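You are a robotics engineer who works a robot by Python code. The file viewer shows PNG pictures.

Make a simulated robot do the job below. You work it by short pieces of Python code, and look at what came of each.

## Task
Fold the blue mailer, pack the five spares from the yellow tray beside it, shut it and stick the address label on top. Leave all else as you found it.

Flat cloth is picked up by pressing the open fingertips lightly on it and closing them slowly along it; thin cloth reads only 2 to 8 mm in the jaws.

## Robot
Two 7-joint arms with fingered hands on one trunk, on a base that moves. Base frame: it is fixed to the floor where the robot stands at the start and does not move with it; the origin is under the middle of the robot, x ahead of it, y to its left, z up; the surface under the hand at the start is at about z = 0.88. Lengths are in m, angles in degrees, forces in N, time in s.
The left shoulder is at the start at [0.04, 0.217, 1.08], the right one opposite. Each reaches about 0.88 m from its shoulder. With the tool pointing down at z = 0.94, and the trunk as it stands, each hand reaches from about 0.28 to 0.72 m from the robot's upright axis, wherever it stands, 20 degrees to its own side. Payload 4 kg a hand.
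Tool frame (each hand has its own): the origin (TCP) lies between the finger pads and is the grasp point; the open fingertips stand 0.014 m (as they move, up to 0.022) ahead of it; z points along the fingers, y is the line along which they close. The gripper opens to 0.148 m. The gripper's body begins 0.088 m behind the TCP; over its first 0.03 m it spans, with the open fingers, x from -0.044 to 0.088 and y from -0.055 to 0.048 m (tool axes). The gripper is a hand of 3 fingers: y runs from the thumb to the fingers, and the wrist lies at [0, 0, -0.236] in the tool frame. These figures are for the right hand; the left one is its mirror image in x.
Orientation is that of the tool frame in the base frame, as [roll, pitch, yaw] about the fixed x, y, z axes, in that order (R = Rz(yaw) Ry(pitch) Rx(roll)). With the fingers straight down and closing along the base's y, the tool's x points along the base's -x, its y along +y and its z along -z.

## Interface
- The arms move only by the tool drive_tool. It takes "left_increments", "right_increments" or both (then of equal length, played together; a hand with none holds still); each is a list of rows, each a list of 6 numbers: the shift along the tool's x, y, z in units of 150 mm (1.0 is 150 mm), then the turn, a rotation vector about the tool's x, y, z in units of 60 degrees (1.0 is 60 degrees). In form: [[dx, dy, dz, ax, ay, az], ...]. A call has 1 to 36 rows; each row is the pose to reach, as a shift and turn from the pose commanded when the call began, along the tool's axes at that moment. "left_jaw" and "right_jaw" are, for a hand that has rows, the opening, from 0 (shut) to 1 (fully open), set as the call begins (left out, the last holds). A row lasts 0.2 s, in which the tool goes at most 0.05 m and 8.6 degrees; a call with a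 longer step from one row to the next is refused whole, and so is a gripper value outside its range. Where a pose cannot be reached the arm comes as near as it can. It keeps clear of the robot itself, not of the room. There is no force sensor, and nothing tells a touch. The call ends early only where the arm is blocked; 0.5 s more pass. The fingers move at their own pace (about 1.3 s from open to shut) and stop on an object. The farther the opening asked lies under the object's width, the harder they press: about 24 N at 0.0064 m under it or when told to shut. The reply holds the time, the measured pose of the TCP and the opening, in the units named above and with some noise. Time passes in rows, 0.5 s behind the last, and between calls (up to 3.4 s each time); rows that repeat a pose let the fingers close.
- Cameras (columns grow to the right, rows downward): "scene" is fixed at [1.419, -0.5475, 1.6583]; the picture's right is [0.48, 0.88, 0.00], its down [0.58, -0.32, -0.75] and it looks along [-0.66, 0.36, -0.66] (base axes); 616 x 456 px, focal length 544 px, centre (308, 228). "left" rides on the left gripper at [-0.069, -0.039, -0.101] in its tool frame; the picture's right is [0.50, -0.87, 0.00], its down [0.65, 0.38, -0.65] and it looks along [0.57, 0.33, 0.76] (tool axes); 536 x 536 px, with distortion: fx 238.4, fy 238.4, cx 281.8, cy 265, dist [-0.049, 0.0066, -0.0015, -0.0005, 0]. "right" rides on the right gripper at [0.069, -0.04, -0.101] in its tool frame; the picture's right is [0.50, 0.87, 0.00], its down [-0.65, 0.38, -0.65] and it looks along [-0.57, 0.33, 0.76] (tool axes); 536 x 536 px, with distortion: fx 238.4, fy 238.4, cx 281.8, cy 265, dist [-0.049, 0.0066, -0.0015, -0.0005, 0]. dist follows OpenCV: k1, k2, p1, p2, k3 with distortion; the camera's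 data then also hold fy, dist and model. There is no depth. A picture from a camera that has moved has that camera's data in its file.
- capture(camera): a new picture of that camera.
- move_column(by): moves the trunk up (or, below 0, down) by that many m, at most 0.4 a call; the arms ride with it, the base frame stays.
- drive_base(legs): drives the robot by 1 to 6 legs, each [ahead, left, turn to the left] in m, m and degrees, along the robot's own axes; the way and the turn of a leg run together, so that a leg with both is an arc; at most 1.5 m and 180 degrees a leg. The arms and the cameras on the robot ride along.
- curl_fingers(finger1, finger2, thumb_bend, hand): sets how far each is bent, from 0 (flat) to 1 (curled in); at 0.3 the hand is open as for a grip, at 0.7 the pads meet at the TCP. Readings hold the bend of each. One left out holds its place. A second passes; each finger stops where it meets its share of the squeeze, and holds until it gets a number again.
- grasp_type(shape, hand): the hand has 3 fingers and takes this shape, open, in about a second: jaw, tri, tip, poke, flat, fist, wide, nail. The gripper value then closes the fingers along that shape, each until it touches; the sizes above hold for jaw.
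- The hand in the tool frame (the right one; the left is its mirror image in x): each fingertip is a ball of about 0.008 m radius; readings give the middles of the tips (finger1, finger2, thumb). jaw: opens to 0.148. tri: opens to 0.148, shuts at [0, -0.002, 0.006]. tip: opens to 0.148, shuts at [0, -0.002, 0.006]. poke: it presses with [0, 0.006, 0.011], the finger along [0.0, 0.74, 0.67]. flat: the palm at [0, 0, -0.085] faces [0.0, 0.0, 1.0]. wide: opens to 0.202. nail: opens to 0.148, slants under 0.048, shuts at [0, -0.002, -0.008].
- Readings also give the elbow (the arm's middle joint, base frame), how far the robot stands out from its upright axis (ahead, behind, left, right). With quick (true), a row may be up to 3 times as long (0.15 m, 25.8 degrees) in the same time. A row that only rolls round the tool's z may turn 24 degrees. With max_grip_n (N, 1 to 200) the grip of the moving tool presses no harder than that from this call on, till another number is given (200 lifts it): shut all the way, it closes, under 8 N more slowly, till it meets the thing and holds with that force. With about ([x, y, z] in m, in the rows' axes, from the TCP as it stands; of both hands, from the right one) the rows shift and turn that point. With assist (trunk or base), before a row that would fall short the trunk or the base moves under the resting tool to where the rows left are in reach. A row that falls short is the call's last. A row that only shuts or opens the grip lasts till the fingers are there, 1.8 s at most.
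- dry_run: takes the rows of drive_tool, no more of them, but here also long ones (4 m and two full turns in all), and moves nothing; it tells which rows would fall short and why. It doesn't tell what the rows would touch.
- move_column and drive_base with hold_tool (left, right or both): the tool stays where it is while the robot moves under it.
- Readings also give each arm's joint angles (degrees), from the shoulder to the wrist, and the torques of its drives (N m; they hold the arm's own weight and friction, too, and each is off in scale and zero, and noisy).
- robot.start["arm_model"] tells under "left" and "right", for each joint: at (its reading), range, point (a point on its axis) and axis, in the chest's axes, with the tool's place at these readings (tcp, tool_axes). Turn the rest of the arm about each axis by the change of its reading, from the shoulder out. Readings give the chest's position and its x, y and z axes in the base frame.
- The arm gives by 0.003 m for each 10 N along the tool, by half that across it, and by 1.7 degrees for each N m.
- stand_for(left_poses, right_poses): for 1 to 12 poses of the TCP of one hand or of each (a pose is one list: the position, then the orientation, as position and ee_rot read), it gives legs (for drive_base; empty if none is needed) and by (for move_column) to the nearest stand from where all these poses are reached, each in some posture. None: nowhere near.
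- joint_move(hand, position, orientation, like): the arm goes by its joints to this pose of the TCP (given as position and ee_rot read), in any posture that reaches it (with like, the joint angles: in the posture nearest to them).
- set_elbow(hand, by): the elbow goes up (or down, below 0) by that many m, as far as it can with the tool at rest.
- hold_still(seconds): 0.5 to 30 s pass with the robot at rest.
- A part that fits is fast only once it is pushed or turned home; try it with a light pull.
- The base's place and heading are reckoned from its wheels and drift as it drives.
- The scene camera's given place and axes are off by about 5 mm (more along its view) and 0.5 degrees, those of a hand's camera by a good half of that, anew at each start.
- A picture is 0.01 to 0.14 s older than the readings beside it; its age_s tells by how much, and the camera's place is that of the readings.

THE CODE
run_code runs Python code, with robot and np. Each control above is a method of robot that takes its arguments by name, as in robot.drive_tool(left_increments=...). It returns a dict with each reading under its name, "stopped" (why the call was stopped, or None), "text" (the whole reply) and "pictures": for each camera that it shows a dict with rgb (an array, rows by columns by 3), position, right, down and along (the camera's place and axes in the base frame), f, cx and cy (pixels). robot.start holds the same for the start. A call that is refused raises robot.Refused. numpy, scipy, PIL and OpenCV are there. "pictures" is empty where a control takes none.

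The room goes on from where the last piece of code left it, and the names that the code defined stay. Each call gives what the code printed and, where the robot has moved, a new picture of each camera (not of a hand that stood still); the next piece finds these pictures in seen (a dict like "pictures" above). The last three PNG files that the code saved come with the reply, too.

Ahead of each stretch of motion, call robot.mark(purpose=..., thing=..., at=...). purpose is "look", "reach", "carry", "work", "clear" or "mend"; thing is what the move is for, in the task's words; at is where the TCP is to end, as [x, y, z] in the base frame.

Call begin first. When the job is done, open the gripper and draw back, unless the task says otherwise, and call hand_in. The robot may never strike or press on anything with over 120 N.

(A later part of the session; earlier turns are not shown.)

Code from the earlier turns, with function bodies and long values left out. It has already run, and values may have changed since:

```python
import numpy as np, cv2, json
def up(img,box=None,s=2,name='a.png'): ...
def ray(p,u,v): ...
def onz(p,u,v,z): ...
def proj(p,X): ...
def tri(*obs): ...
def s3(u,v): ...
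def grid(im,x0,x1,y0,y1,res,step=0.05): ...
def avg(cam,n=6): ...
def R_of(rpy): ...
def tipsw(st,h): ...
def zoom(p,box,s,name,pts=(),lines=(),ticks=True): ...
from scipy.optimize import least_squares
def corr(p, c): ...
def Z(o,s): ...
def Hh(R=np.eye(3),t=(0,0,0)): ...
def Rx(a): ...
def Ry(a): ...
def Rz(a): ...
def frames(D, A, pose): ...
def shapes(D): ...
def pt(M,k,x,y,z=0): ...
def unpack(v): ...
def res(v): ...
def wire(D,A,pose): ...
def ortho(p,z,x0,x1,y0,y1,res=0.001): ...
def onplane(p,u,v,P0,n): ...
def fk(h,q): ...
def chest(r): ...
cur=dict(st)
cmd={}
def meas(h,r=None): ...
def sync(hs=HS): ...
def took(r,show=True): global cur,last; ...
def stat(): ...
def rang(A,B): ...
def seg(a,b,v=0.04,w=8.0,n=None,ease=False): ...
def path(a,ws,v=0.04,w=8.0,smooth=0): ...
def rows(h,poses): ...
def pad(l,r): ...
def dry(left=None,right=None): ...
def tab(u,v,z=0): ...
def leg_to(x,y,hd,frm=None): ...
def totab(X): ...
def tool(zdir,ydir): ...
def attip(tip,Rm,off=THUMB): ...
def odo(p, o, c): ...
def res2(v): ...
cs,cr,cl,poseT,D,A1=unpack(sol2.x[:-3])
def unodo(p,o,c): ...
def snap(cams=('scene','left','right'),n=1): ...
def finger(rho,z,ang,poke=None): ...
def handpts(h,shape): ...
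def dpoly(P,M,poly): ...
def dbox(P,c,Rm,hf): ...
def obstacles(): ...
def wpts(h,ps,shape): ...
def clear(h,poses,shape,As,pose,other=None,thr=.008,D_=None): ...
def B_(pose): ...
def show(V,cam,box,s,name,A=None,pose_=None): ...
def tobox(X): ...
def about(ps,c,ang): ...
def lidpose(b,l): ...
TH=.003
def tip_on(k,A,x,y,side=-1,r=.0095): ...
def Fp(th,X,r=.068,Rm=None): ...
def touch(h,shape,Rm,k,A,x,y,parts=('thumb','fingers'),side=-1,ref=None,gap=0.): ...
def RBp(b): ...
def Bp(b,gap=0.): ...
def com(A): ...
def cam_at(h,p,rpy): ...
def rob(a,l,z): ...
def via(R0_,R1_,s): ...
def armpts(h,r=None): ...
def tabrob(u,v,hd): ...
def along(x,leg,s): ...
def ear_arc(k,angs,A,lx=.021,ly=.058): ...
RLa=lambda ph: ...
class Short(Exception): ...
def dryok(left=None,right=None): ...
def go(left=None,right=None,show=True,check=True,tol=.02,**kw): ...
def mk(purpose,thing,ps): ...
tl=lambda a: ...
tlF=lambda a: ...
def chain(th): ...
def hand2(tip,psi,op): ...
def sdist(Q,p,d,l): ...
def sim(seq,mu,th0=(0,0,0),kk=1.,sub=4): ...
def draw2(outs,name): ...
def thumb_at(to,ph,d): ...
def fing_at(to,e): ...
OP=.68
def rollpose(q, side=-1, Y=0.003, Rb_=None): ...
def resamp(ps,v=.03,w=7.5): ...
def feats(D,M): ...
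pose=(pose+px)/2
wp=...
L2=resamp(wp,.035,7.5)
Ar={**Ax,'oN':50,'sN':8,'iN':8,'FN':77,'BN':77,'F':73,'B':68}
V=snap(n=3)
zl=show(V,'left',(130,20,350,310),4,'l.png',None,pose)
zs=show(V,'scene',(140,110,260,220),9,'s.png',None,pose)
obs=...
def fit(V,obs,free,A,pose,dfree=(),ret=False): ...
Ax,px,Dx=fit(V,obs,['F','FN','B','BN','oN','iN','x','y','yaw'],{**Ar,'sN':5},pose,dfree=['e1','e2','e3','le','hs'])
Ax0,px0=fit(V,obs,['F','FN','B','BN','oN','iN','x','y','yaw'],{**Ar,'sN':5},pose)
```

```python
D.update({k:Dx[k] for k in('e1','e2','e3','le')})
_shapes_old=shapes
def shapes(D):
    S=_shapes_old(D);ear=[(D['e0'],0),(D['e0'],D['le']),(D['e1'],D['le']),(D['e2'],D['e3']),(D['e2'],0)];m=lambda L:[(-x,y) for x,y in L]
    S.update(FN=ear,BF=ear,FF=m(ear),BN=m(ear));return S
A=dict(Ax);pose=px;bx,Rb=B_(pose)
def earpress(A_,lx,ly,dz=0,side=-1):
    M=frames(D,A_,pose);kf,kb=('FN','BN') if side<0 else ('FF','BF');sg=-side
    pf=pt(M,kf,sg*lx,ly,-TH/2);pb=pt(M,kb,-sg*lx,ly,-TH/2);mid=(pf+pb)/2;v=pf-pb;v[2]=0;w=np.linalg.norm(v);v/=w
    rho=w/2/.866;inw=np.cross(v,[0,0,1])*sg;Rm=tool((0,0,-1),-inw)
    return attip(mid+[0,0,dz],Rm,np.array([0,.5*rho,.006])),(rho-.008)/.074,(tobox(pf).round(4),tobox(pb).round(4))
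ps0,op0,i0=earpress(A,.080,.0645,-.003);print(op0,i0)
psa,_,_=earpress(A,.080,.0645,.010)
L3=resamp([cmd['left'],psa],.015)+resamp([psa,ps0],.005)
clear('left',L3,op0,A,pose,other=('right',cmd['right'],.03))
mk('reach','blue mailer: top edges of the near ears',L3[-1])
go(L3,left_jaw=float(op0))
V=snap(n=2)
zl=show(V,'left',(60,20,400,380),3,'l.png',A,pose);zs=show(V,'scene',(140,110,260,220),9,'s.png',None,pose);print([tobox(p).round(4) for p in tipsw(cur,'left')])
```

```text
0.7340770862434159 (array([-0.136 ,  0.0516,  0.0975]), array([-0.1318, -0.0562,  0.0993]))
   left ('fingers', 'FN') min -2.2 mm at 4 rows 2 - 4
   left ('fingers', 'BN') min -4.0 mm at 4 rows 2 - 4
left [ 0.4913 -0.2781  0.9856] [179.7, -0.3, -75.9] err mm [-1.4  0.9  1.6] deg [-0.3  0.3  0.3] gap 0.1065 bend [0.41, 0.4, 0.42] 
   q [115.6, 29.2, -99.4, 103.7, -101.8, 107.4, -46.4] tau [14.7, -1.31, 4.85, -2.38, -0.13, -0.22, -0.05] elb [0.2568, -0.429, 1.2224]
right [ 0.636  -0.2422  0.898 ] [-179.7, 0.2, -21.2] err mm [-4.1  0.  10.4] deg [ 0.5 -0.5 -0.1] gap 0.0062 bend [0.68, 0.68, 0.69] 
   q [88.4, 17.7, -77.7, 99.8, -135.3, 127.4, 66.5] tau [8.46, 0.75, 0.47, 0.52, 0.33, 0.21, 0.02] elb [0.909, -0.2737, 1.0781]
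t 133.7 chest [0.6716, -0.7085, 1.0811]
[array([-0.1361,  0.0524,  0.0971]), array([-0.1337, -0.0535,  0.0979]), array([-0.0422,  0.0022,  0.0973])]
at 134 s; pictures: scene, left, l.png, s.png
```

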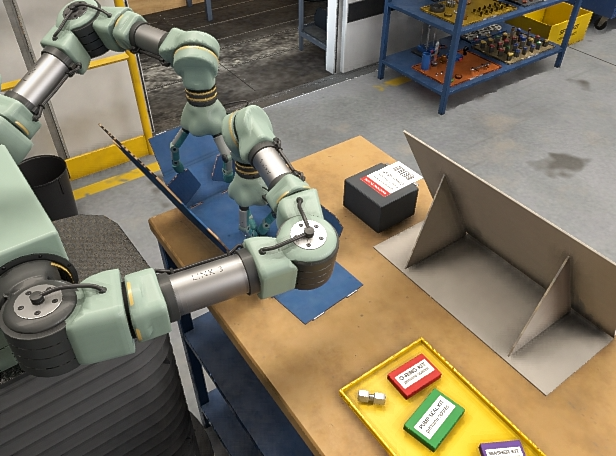

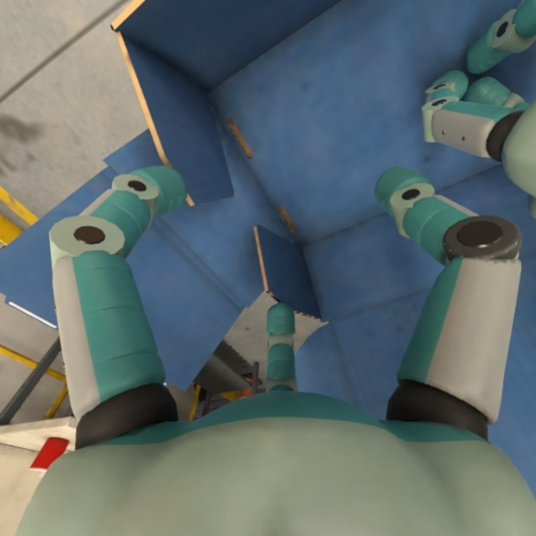

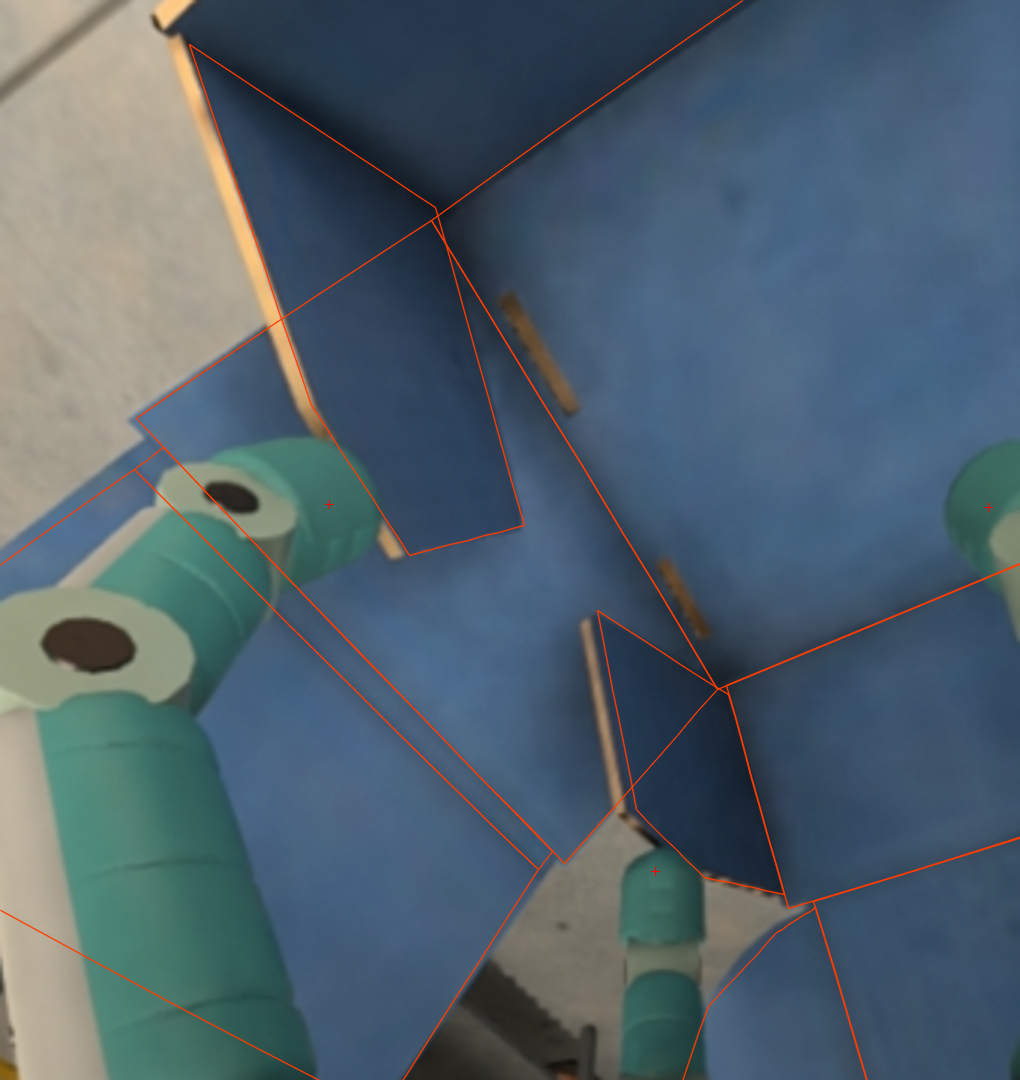

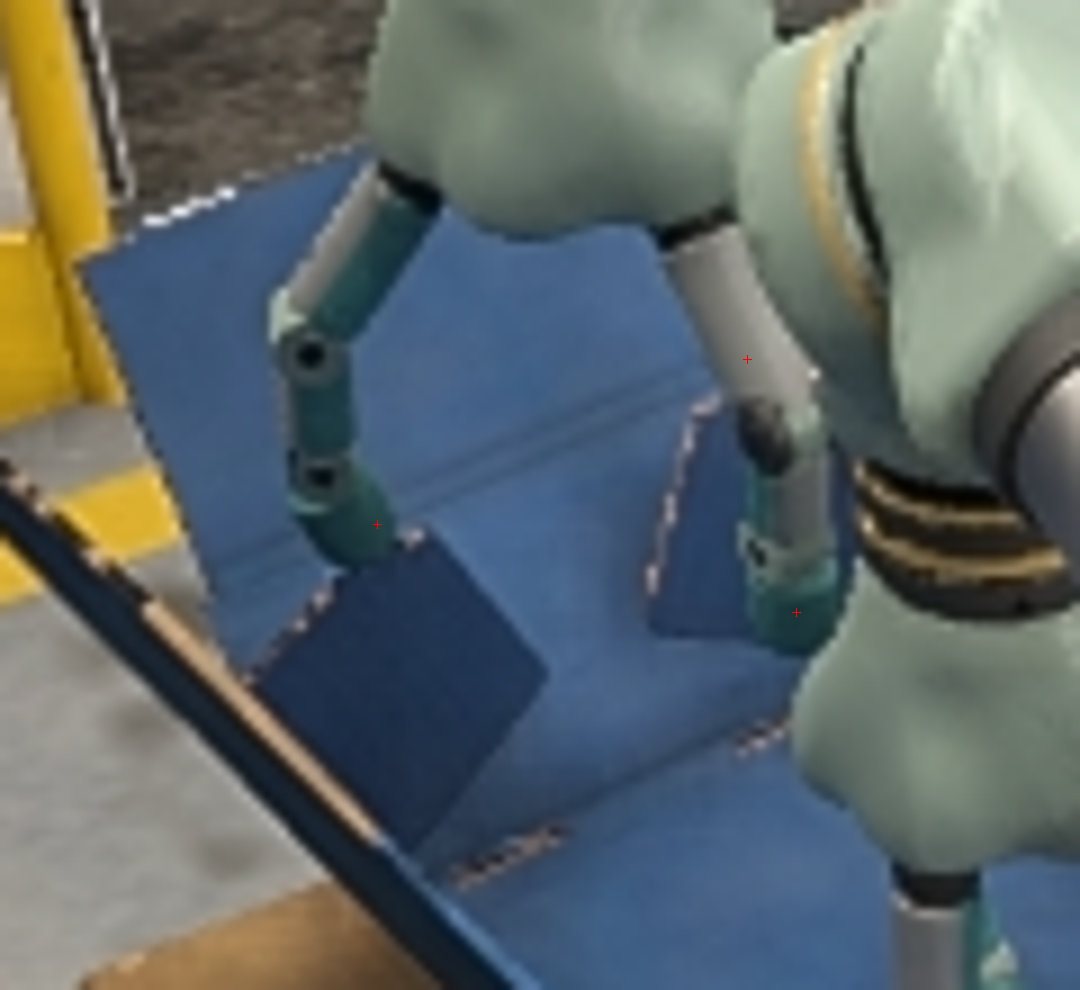

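```python
steps=[({'F':76,'B':74,'FN':82,'BN':84},.0825,.0605,-.006),({'F':84.5,'B':83.5,'FN':87,'BN':87.5},.085,.056,-.007),({'F':93,'B':93,'FN':90,'BN':90},.087,.052,-.010)]
P=[earpress({**A,**a},lx,ly,dz) for a,lx,ly,dz in steps]
for p in P: print(tobox(p[0][0]).round(4),p[1],p[2])
mk('work','blue mailer: front and back walls upright',P[-1][0])
for ps,op,_ in P[:2]:
    go([ps],left_jaw=float(op),check=False);print([tobox(p).round(4) for p in tipsw(cur,'left')])
V=snap(n=2);Ab={**A,**steps[1][0]}
zl=show(V,'left',(60,20,400,380),3,'l.png',Ab,pose);zs=show(V,'scene',(110,100,260,230),7,'s.png',Ab,pose)
```

```text
[-0.1038 -0.0009  0.0952] 0.5717180776686048 (array([-0.13  ,  0.042 ,  0.0945]), array([-0.128 , -0.0451,  0.0958]))
[-0.1051 -0.0006  0.0894] 0.41218997929482404 (array([-0.1246,  0.0326,  0.09  ]), array([-0.1241, -0.0341,  0.0908]))
[-0.108  -0.      0.0802] 0.2590693738125553 (array([-0.1216,  0.0235,  0.0842]), array([-0.1216, -0.0235,  0.0842]))
left [ 0.49   -0.2785  0.9774] [-180.0, 0.1, -76.8] err mm [-1.6  0.5 -0.4] deg [ 0.  -0.1  0.3] gap 0.0669 bend [0.55, 0.55, 0.5] 
   q [114.7, 29.8, -99.5, 105.0, -102.5, 106.2, -46.1] tau [17.27, 0.39, 5.55, -1.41, -0.22, -0.14, 0.08] elb [0.2537, -0.4249, 1.2169]
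right [ 0.6363 -0.2425  0.8976] [-179.9, 0.1, -21.2] err mm [-3.8 -0.3 10. ] deg [ 0.3 -0.4 -0.1] gap 0.0075 bend [0.68, 0.68, 0.68] 
   q [88.4, 17.7, -77.7, 99.8, -135.2, 127.4, 66.5] tau [8.2, 1.14, 0.94, 0.57, -0.05, -0.17, 0.04] elb [0.909, -0.2737, 1.0781]
t 134.7 chest [0.6714, -0.7084, 1.081]
[array([-0.124 ,  0.0311,  0.0901]), array([-0.1235, -0.032 ,  0.0896]), array([-0.0617,  0.0006,  0.0898])]
left [ 0.4906 -0.2793  0.9718] [-179.9, 0.0, -77.7] err mm [ 0.2 -0.3 -0.2] deg [0.1 0.  0.2] gap 0.0645 bend [0.53, 0.53, 0.53] 
   q [114.2, 30.0, -99.6, 105.4, -102.8, 105.5, -46.5] tau [16.28, 0.47, 6.03, -2.5, -0.07, -0.09, 0.04] elb [0.2531, -0.4249, 1.214]
right [ 0.6362 -0.2425  0.8976] [-179.8, 0.1, -21.2] err mm [-3.9 -0.3 10. ] deg [ 0.4 -0.4 -0.1] gap 0.0076 bend [0.68, 0.68, 0.68] 
   q [88.4, 17.7, -77.7, 99.8, -135.2, 127.4, 66.5] tau [8.23, 1.64, 0.82, 0.11, 0.05, -0.13, -0.05] elb [0.909, -0.2737, 1.0781]
t 135.7 chest [0.6714, -0.7084, 1.081]
[array([-0.1247,  0.0342,  0.0826]), array([-0.1248, -0.036 ,  0.0836]), array([-0.0656, -0.0006,  0.0831])]
at 136 s; pictures: scene, left, l.png, s.png
```

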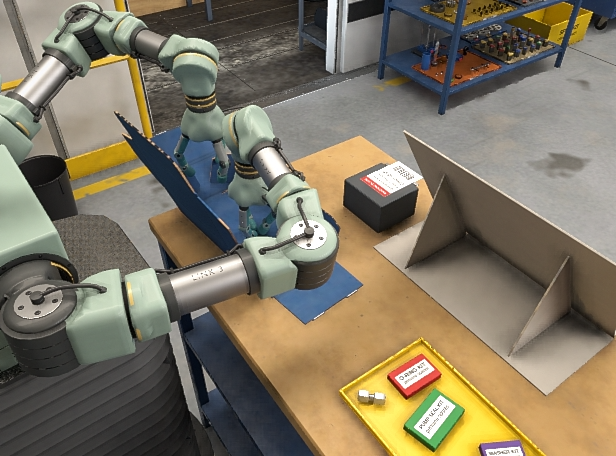

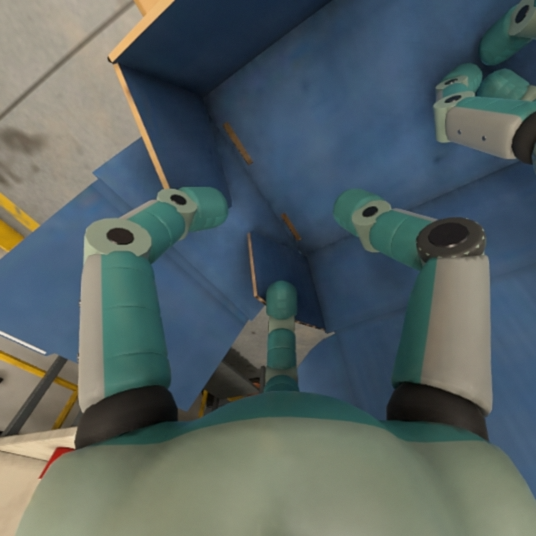

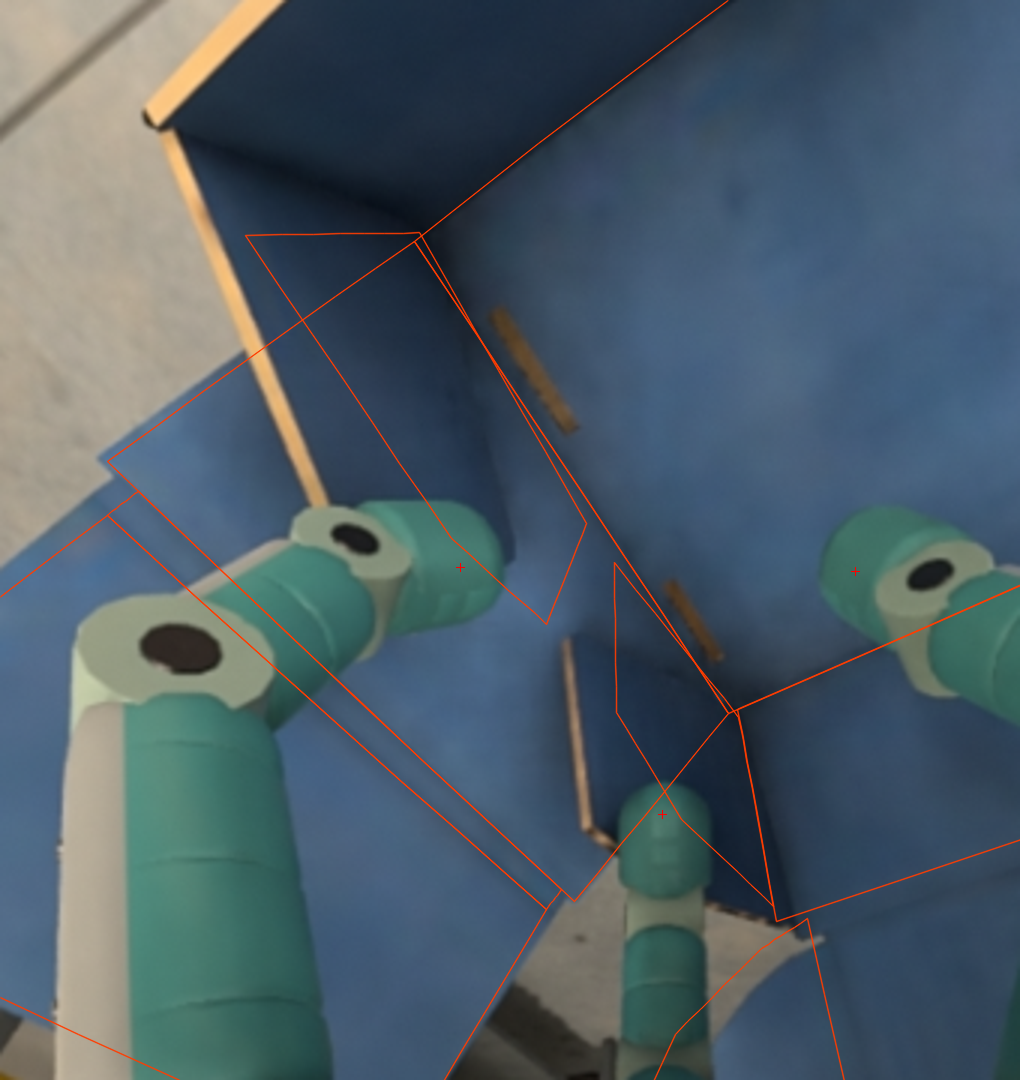

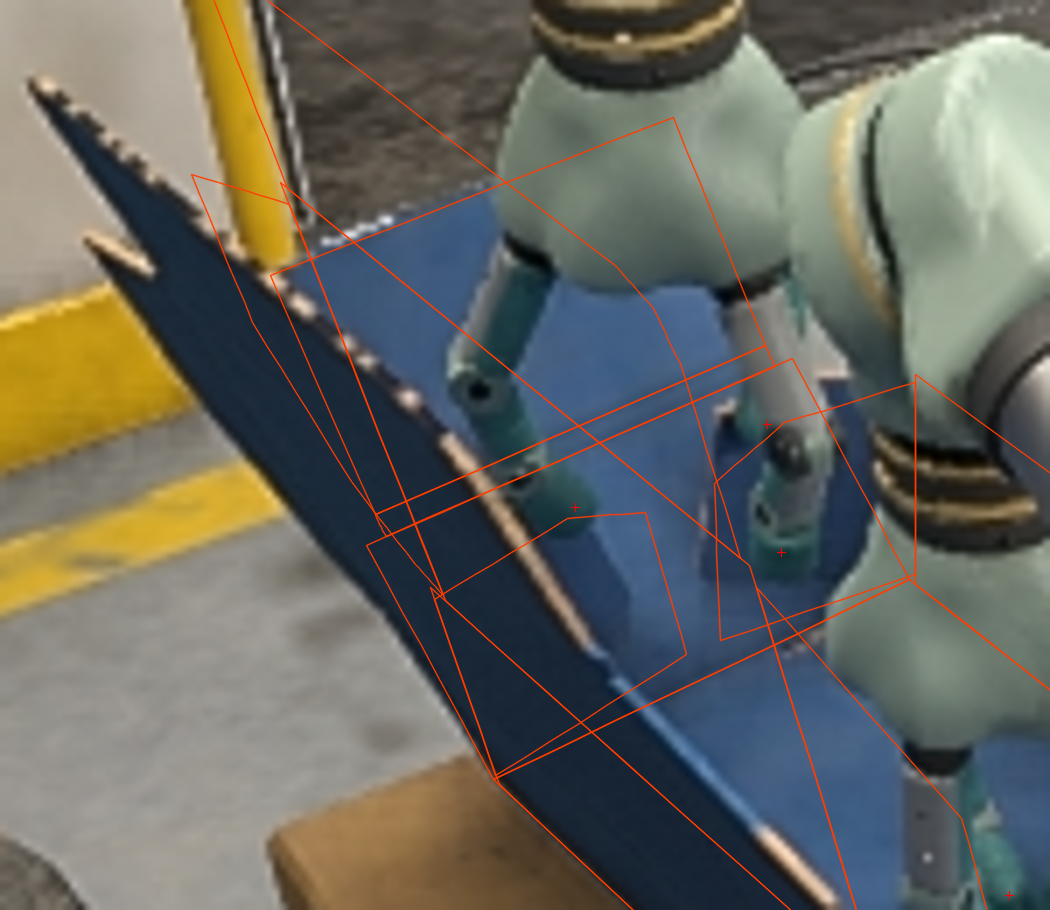

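```python
obs={'left':{'F3':zl(160,128),'F3o':zl(147,108),'FN4m':zl(169,134),'BN1m':zl(567,643),'BN2m':zl(588,828),'slNL':zl(534,370),'slNR':zl(694,620),'oN2':zl(98,457)}}
Ax,px=fit(V,obs,['F','B','BN','oN','x','y','yaw'],{**A,'F':75,'B':73,'FN':73},pose)
A=dict(Ax);A.update(FF=-7,BF=-9)
RR0=Rb@Rz(60)@tool((0,0,-1),(-1,0,0))
LEAD=[v for v in(np.array([.866,.5,0]),np.array([-.866,.5,0])) if (Rb.T@RR0@v)[0]<-.9][0];print(LEAD,rang(RR0,cmd['right'][1]))
lead=lambda op:LEAD*(.008+.074*op)+[0,0,.006]
RRa=lambda ph,psi=0:Rb@Rx(ph)@Ry(psi)@Rz(60)@tool((0,0,-1),(-1,0,0))
def farsweep(k,top=166):
    an=np.linspace(-17,top,15);lx=np.interp(an,[60,120],[.024,.015]);sg=1 if k=='BF' else -1;T0=9 if k=='BF' else -12
    return [attip(ear_arc(k,[a],A,lx=l)[0],RRa(T0*max(0,np.cos(np.radians(a)))),lead(1)) for a,l in zip(an,lx)],an
SB,anB=farsweep('BF');SF,anF=farsweep('FF')
R1=resamp([cmd['right'],(bx(.055,.003,.035),RR0,.02),(bx(.12,.003,.05),RR0),(bx(.24,.0,.05),RR0),attip(bx(.215,-.04,.04),RRa(3),lead(1)),attip(bx(.222,-.095,.03),RRa(7),lead(1)),attip(bx(.205,-.124,.022),RRa(9),lead(1)),SB[0]],.04)
RLv=Rb@tool((0,0,-1),(-1,0,0))
L4=[cmd['left']]*2+resamp([cmd['left'],(bx(-.07,.002,.07),RLv,.015),(bx(-.04,.003,.035),RLv,.015),(bx(-.04,.003,.005),RLv,.009)])
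print(len(R1),len(L4))
clear('right',R1,1.,A,pose,other=('left',L4,.2));clear('left',L4,.05,A,pose)
backB=[attip(p,RRa(0),lead(1)) for p in ear_arc('BF',[142,118,96],A,lx=.02)]
R2=backB+resamp([backB[-1],attip(bx(.16,-.005,.036),RRa(0),lead(1)),attip(bx(.213,.06,.03),RRa(-4),lead(1)),attip(bx(.219,.10,.027),RRa(-8),lead(1)),attip(bx(.203,.123,.024),RRa(-12),lead(1)),SF[0]],.038)
backF=[attip(p,RRa(0),lead(1)) for p in ear_arc('FF',[166,142,118,96,72],A,lx=.017,ly=.056)]
print('BF');clear('right',SB,1.,[{**A,'BF':max(a,-9)} for a in anB],pose,other=('left',L4[-1],.05))
print('tr');clear('right',R2[3:],1.,{**A,'BF':82,'B':68},pose)
print('FF');clear('right',SF,1.,[{**A,'BF':82,'FF':max(a,-7)} for a in anF],pose,other=('left',L4[-1],.05))
print(dryok(L4,R1+SB)[1][:300]);print(dryok(None,R1+SB+R2+SF+backF)[1][:300])
```

```text
fit {'F': (75.9, 0.8), 'B': (70.9, 1.0), 'BN': (73.4, 1.5), 'oN': (43.0, 10.6), 'x': (0.5929, 0.0006), 'y': (-0.2551, 0.0016), 'yaw': (12.1, 0.6)} rms 0.44 table [0.1402 0.1602 0.8826]
[-0.866  0.5    0.   ] 3.4304571835039033
12 12
   right ('thumb', 'base') min 7.6 mm at 0 rows 0 - 0
   right ('thumb', 'F') min 1.1 mm at 0 rows 0 - 1
   right ('fingers', 'base') min 7.6 mm at 0 rows 0 - 0
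   right ('fingers', 'B') min 7.0 mm at 0 rows 0 - 0
   right ('fingers', 'table') min -4.3 mm at 11 rows 10 - 11
   right ('fingers', 'BF') min -1.4 mm at 11 rows 11 - 11
   left ('thumb', 'base') min -9.5 mm at 11 rows 9 - 11
   left ('fingers', 'base') min -9.5 mm at 11 rows 9 - 11
   left ('thumb', 'table') min -7.9 mm at 11 rows 10 - 11
   left ('fingers', 'table') min -7.9 mm at 11 rows 10 - 11
BF
   right ('fingers', 'BF') min -8.0 mm at 1 rows 0 - 14
   right ('fingers', 'table') min -4.3 mm at 0 rows 0 - 2
tr
   right ('thumb', 'gusset') min -9.5 mm at 5 rows 4 - 6
   right ('thumb', 'table') min -4.8 mm at 6 rows 5 - 6
   right ('fingers', 'FF') min 6.4 mm at 6 rows 6 - 6
FF
   right ('thumb', 'table') min -4.8 mm at 0 rows 0 - 3
   right ('thumb', 'gusset') min -6.7 mm at 0 rows 0 - 2
   right ('fingers', 'FF') min -2.4 mm at 1 rows 0 - 14
every row is in reach
left fingertips at the last pose, as now bent (base frame): [[0.526, -0.232, 0.882], [0.54, -0.298, 0.882], [0.591, -0.253, 0.882]]
right fingertips at the last pose, as now bent (base frame): [[0.756, -0.293, 0.906], [0.737, -0.287, 0.906], [0.751, -0.274, 0.906]]
every row is in reach
right fingertips at the last pose, as now bent (base frame): [[0.816, -0.181, 0.912], [0.797, -0.175, 0.912], [0.812, -0.162, 0.912]]
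at 136 s; pictures: scene
```

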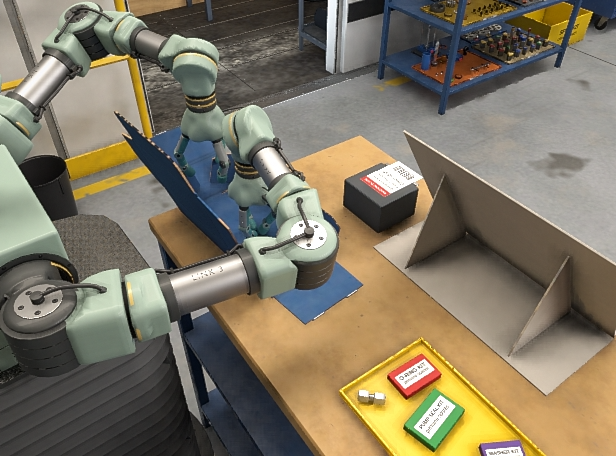

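```python
Vs=V['scene']
for uv in [(407.5,267.5),(467,232),(509,356),(374,248),(548,393)]: 
    X=onz(Vs,*uv,.882);print(uv,totab(X).round(3),tobox(X).round(3))
RRa=lambda ph,psi=0,yw=0:Rb@Rx(ph)@Ry(psi)@Rz(60+yw)@tool((0,0,-1),(-1,0,0))
cz=lambda a:max(0,np.cos(np.radians(a)))
def farsweep(k,top=166):
    an=np.linspace(-17,top,15);lx=np.interp(an,[60,120],[.025,.016]);T0=9 if k=='BF' else -12;yw=0 if k=='BF' else -22
    return [attip(ear_arc(k,[a],A,lx=l)[0],RRa(T0*cz(a),-7*cz(a),yw*cz(a)),lead(1)) for a,l in zip(an,lx)],an
SB,anB=farsweep('BF');SF,anF=farsweep('FF')
R1=resamp([cmd['right'],(bx(.055,.003,.035),RR0,.02),(bx(.12,.003,.05),RR0),(bx(.24,.0,.05),RR0),attip(bx(.215,-.04,.04),RRa(3,-3),lead(1)),attip(bx(.222,-.095,.03),RRa(7,-6),lead(1)),attip(bx(.207,-.127,.022),RRa(9,-7),lead(1)),SB[0]],.035)
clear('right',R1[3:],1.,A,pose,other=('left',L4[3:],.2))
backB=[attip(p,RRa(0),lead(1)) for p in ear_arc('BF',[142,118,96],A,lx=.02)]
R2=backB+resamp([backB[-1],attip(bx(.16,-.005,.036),RRa(0,0,-4),lead(1)),attip(bx(.213,.06,.03),RRa(-4,-4,-14),lead(1)),attip(bx(.219,.10,.027),RRa(-8,-6,-20),lead(1)),attip(bx(.203,.123,.024),RRa(-12,-7,-22),lead(1)),SF[0]],.035)
print('BF');clear('right',SB,1.,[{**A,'BF':max(a,-9)} for a in anB],pose,other=('left',L4[-1],.05))
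print('tr');clear('right',R2[3:],1.,{**A,'BF':82,'B':68},pose)
print('FF');clear('right',SF,1.,[{**A,'BF':82,'FF':max(a,-7)} for a in anF],pose,other=('left',L4[-1],.05))
print(max(rang(a[1],b[1]) for a,b in zip((R1+SB+R2+SF)[:-1],(R1+SB+R2+SF)[1:])))
print(dryok(L4,R1+SB)[1][:100]);print(dryok(None,R1+SB+R2+SF+backF)[1][:100])
```

```text
(407.5, 267.5) [0.441 0.357 0.882] [ 0.317  0.17  -0.001]
(467, 232) [0.438 0.532 0.882] [ 0.33   0.345 -0.001]
(509, 356) [0.692 0.353 0.882] [ 0.568  0.143 -0.001]
(374, 248) [0.361 0.339 0.882] [ 0.236  0.16  -0.001]
(548, 393) [0.774 0.347 0.882] [ 0.648  0.13  -0.001]
   right ('fingers', 'BF') min -0.9 mm at 9 rows 9 - 9
   right ('fingers', 'table') min 7.3 mm at 9 rows 9 - 9
   right ('body', 'dF') min 5.2 mm at 9 rows 9 - 9
BF
   right ('fingers', 'BF') min -7.9 mm at 1 rows 0 - 14
   right ('fingers', 'table') min 7.3 mm at 0 rows 0 - 0
   right ('body', 'dF') min 5.2 mm at 0 rows 0 - 0
tr
   right ('fingers', 'FF') min 2.0 mm at 5 rows 5 - 5
FF
   right ('fingers', 'FF') min -7.0 mm at 1 rows 0 - 14
6.816624240909382
every row is in reach
left fingertips at the last pose, as now bent (base frame): [[0.526, -0.232, 0
every row is in reach
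right fingertips at the last pose, as now bent (base frame): [[0.816, -0.181,
at 136 s; pictures: scene
```

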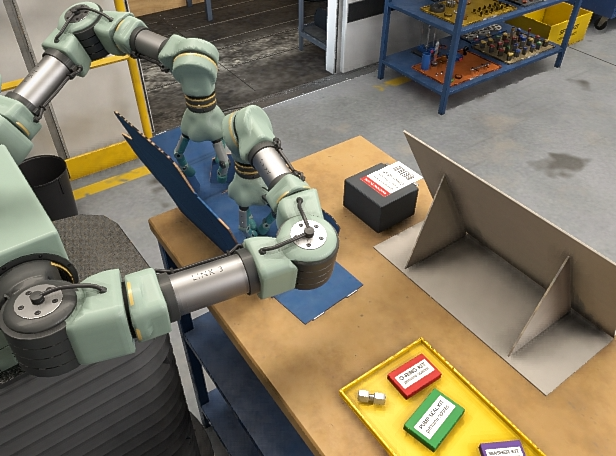

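```python
def farsweep(k,top=166):
    an=np.linspace(-19,top,15);lx=np.interp(an,[0,60,120],[.029,.025,.016]);T0=9 if k=='BF' else -12;yw=0 if k=='BF' else -22
    return [attip(ear_arc(k,[a],A,lx=l)[0],RRa(T0*cz(a),-5*cz(a),yw*cz(a)),lead(1)) for a,l in zip(an,lx)],an
SB,anB=farsweep('BF');SF,anF=farsweep('FF')
R1=resamp([cmd['right'],(bx(.055,.003,.035),RR0,.02),(bx(.12,.003,.05),RR0),(bx(.24,.0,.05),RR0),attip(bx(.215,-.04,.04),RRa(3,-2),lead(1)),attip(bx(.224,-.095,.03),RRa(7,-4),lead(1)),attip(bx(.212,-.132,.025),RRa(9,-5),lead(1)),SB[0]],.03)
R2=backB+resamp([backB[-1],attip(bx(.16,-.005,.036),RRa(0,0,-4),lead(1)),attip(bx(.213,.06,.03),RRa(-4,-3,-14),lead(1)),attip(bx(.221,.10,.028),RRa(-8,-4,-20),lead(1)),attip(bx(.206,.126,.026),RRa(-12,-5,-22),lead(1)),SF[0]],.033)
print(len(R1),len(L4));clear('right',R1[3:]+SB[:3]+R2[3:]+SF[:2],1.,A,pose)
mk('reach','blue mailer: floor and far back ear',R1[-1])
go(L4,R1,left_jaw=.05,right_jaw=1.)
mk('work','blue mailer: far back ear',SB[-1])
go(None,SB[1:])
V=snap(n=2);Ab={**A,'BF':166}
zl=show(V,'left',(0,0,536,536),2,'l.png',Ab,pose);zr=show(V,'right',(0,0,536,536),2,'r.png',Ab,pose);zs=show(V,'scene',(90,100,370,330),4,'s.png',Ab,pose)
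```

```text
15 12
   right ('fingers', 'BF') min -9.5 mm at 13 rows 11 - 14
   right ('fingers', 'FF') min -8.0 mm at 23 rows 21 - 23
left [ 0.554  -0.2593  0.8968] [-179.7, 0.2, -78.2] err mm [0.7 2.5 9.2] deg [ 0.3 -0.2  0.3] gap 0.0087 bend [0.68, 0.68, 0.68] 
   q [105.1, 20.7, -100.4, 102.1, -107.5, 98.5, -37.6] tau [9.96, 0.6, -0.24, -1.52, -0.47, -0.33, -0.01] elb [0.3021, -0.3819, 1.1642]
right [ 0.8649 -0.3224  0.913 ] [-170.2, 0.1, -18.3] err mm [ 0.1 -1.2  0.4] deg [0.1 0.1 0.1] gap 0.1477 bend [0.3, 0.3, 0.3] 
   q [92.4, 55.1, -75.5, 140.5, -132.3, 129.4, 65.2] tau [9.23, 1.15, 6.34, -0.85, 0.1, -0.26, -0.02] elb [1.1271, -0.3664, 1.0953]
t 139.4 chest [0.6717, -0.7098, 1.0774]
left [ 0.5535 -0.2595  0.8971] [-179.7, 0.2, -78.2] err mm [0.2 2.3 9.5] deg [ 0.3 -0.2  0.3] gap 0.0076 bend [0.68, 0.68, 0.68] 
   q [105.2, 20.7, -100.3, 102.2, -107.5, 98.5, -37.6] tau [8.99, 0.4, 0.16, -0.76, -0.7, -0.33, -0.05] elb [0.3021, -0.3819, 1.1642]
right [ 0.7471 -0.2845  0.9136] [-180.0, 0.0, -17.7] err mm [-4.2 -0.2  1.3] deg [ 0.  -0.  -0.2] gap 0.1479 bend [0.3, 0.3, 0.3] 
   q [90.3, 35.3, -75.7, 119.5, -128.6, 128.4, 65.4] tau [12.12, 0.6, 6.7, 0.12, 0.17, 0.04, -0.03] elb [1.0184, -0.2985, 1.0888]
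t 143.7 chest [0.6733, -0.7088, 1.0777]
at 144 s; pictures: scene, right, left, l.png, r.png, s.png
```

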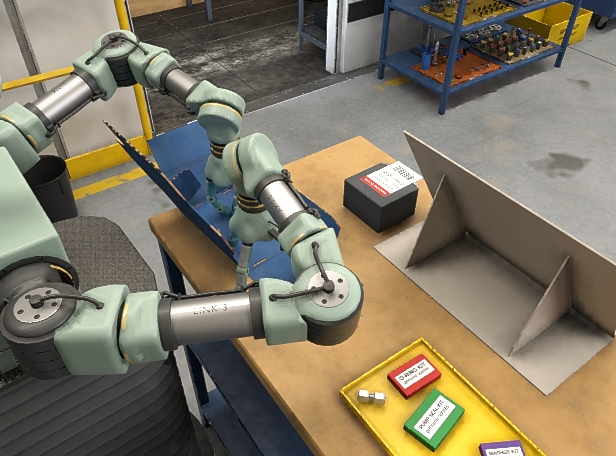

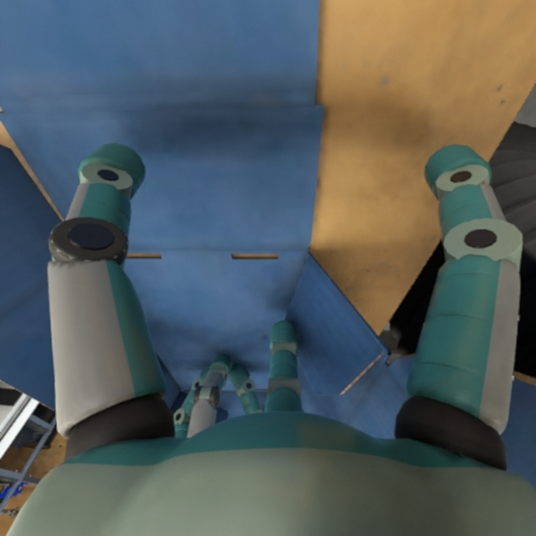

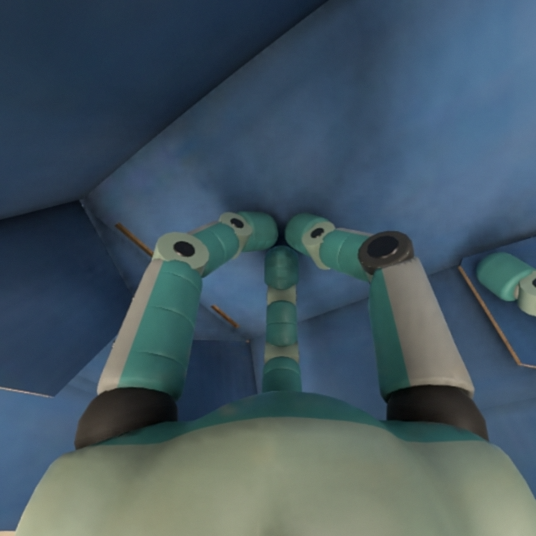

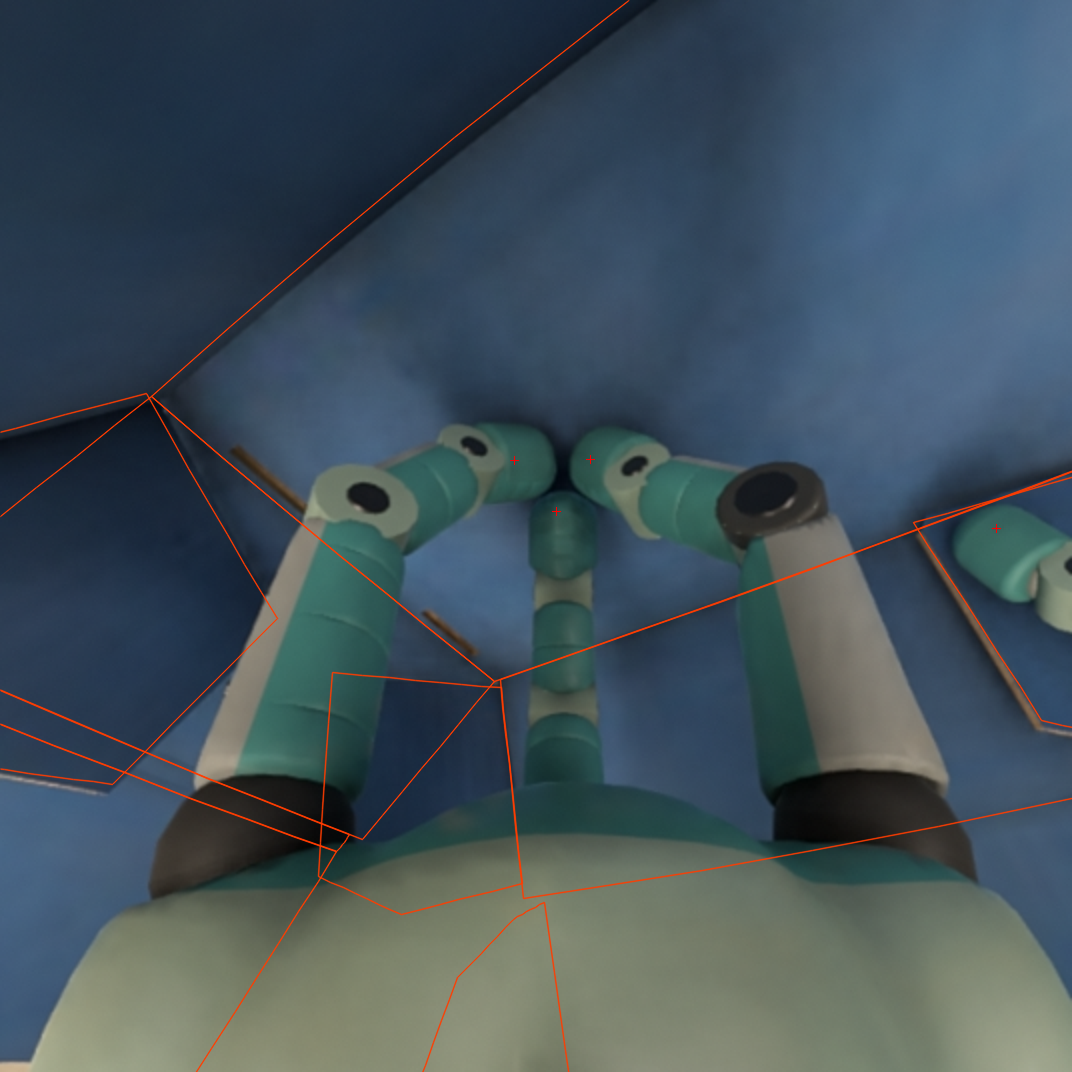

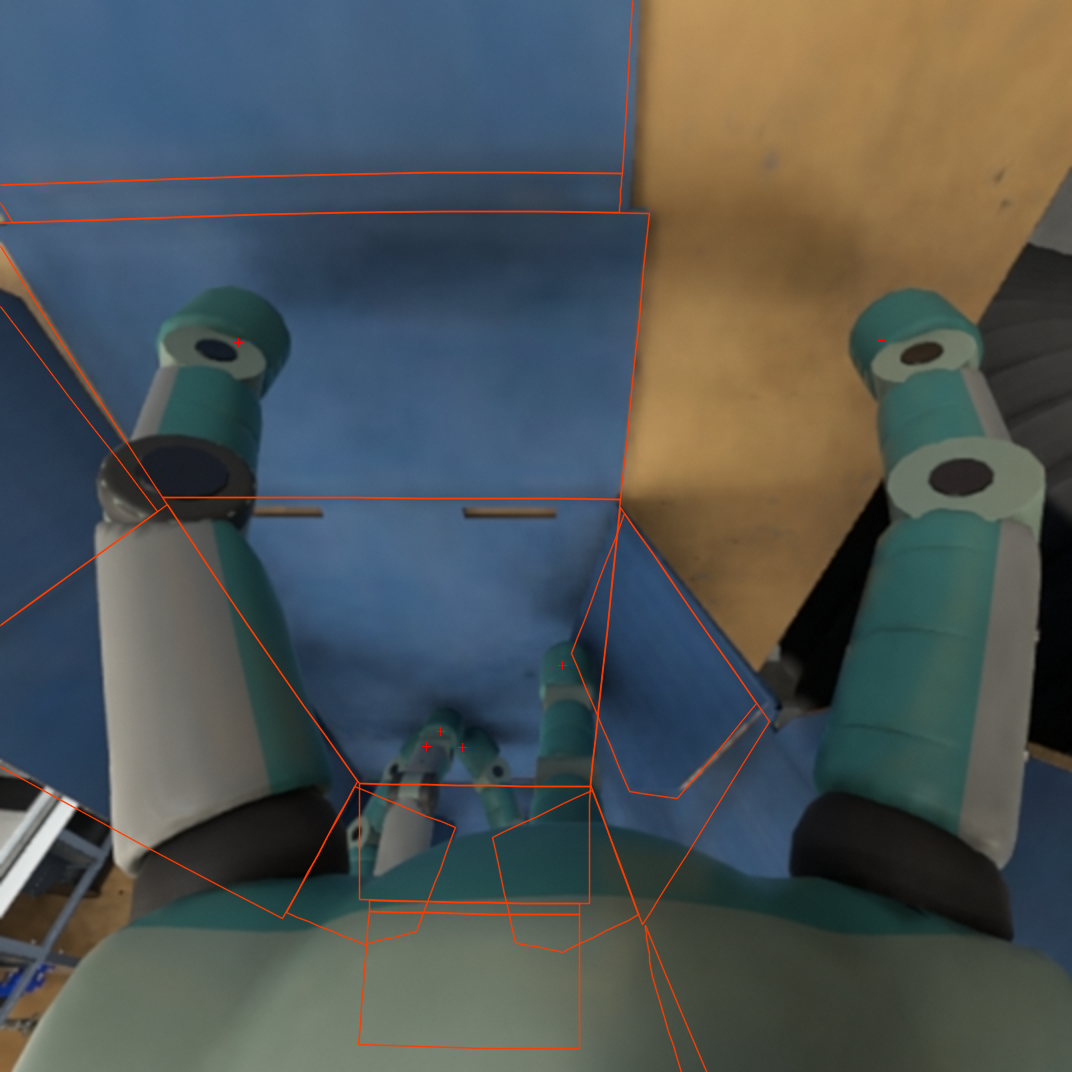

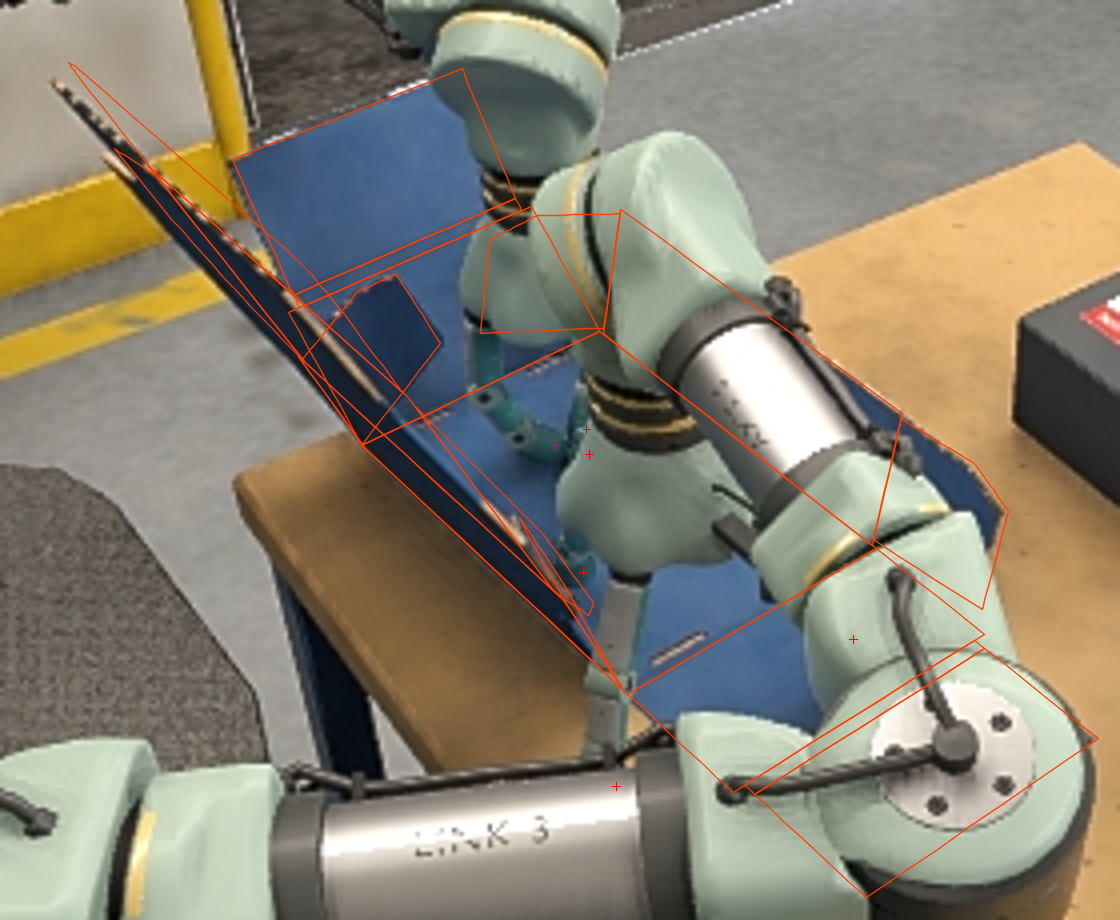

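```python
def rpose(q,Y=0.,ph=0):
    # right hand, one finger leading toward -X; q=(x inward from far hinge, z, psi, opening) of the leading tip
    x,z,psi,op=q;return attip(bx(D['a']-x,Y,z),RRa(ph,psi),lead(op))
def barpose(X,Zc,psi,op,Y=0.):
    # middle between the two trailing tips at (X,Y,Zc)
    return attip(bx(X,Y,Zc),RRa(0,psi),-.5*LEAD*(.008+.074*op)+[0,0,.006])
print(Rb.T@RRa(0,75)[:,2])
R3=resamp([backF[-1],(bx(.25,.012,.07),RRa(0,15)),(bx(.22,.003,.125),RRa(0,48)),barpose(.125,.122,75,OP)],.04,8)
Ab={**A,'BF':83,'FF':83,'B':68,'F':71}
clear('right',R3,1.,Ab,pose,other=('left',cmd['left'],.05));print(len(R3),dryok(None,R2+SF+backF+R3)[1][:200])
mk('reach','blue mailer: far front ear',R2[-1]);go(None,R2,show=False)
mk('work','blue mailer: far front ear',backF[-1]);go(None,SF[1:]+backF,show=False)
mk('reach','blue mailer: top edges of the far ears',R3[-1]);go(None,R3,right_jaw=OP)
V=snap(n=3)
zr=show(V,'right',(0,0,536,536),2,'r.png',Ab,pose);zs=show(V,'scene',(90,100,370,330),4,'s.png',Ab,pose)
```

```text
[-0.9659 -0.     -0.2588]
10 every row is in reach
right fingertips at the last pose, as now bent (base frame): [[0.73, -0.299, 0.994], [0.683, -0.237, 1.113], [0.7, -0.16, 0.994]]
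left [ 0.5547 -0.26    0.8975] [-179.8, 0.3, -78.1] err mm [1.4 1.8 9.9] deg [ 0.2 -0.3  0.2] gap 0.0082 bend [0.68, 0.68, 0.68] 
   q [105.0, 20.6, -100.4, 102.3, -107.8, 98.4, -37.2] tau [9.33, -0.98, -0.03, -1.15, -0.18, -0.48, -0.06] elb [0.3032, -0.3812, 1.1678]
right [ 0.7108 -0.2301  1.0346] [118.7, 56.7, -53.1] err mm [-2.7  0.4  0.3] deg [-0.   0.3 -0.1] gap 0.1011 bend [0.43, 0.43, 0.42] 
   q [56.5, 44.5, -32.4, 101.7, -79.1, 85.6, 49.8] tau [11.43, 5.03, 6.08, 1.62, 0.55, -0.43, -0.02] elb [1.0859, -0.3638, 0.9524]
t 153.6 chest [0.6732, -0.708, 1.0802]
at 154 s; pictures: scene, right, r.png, s.png
```

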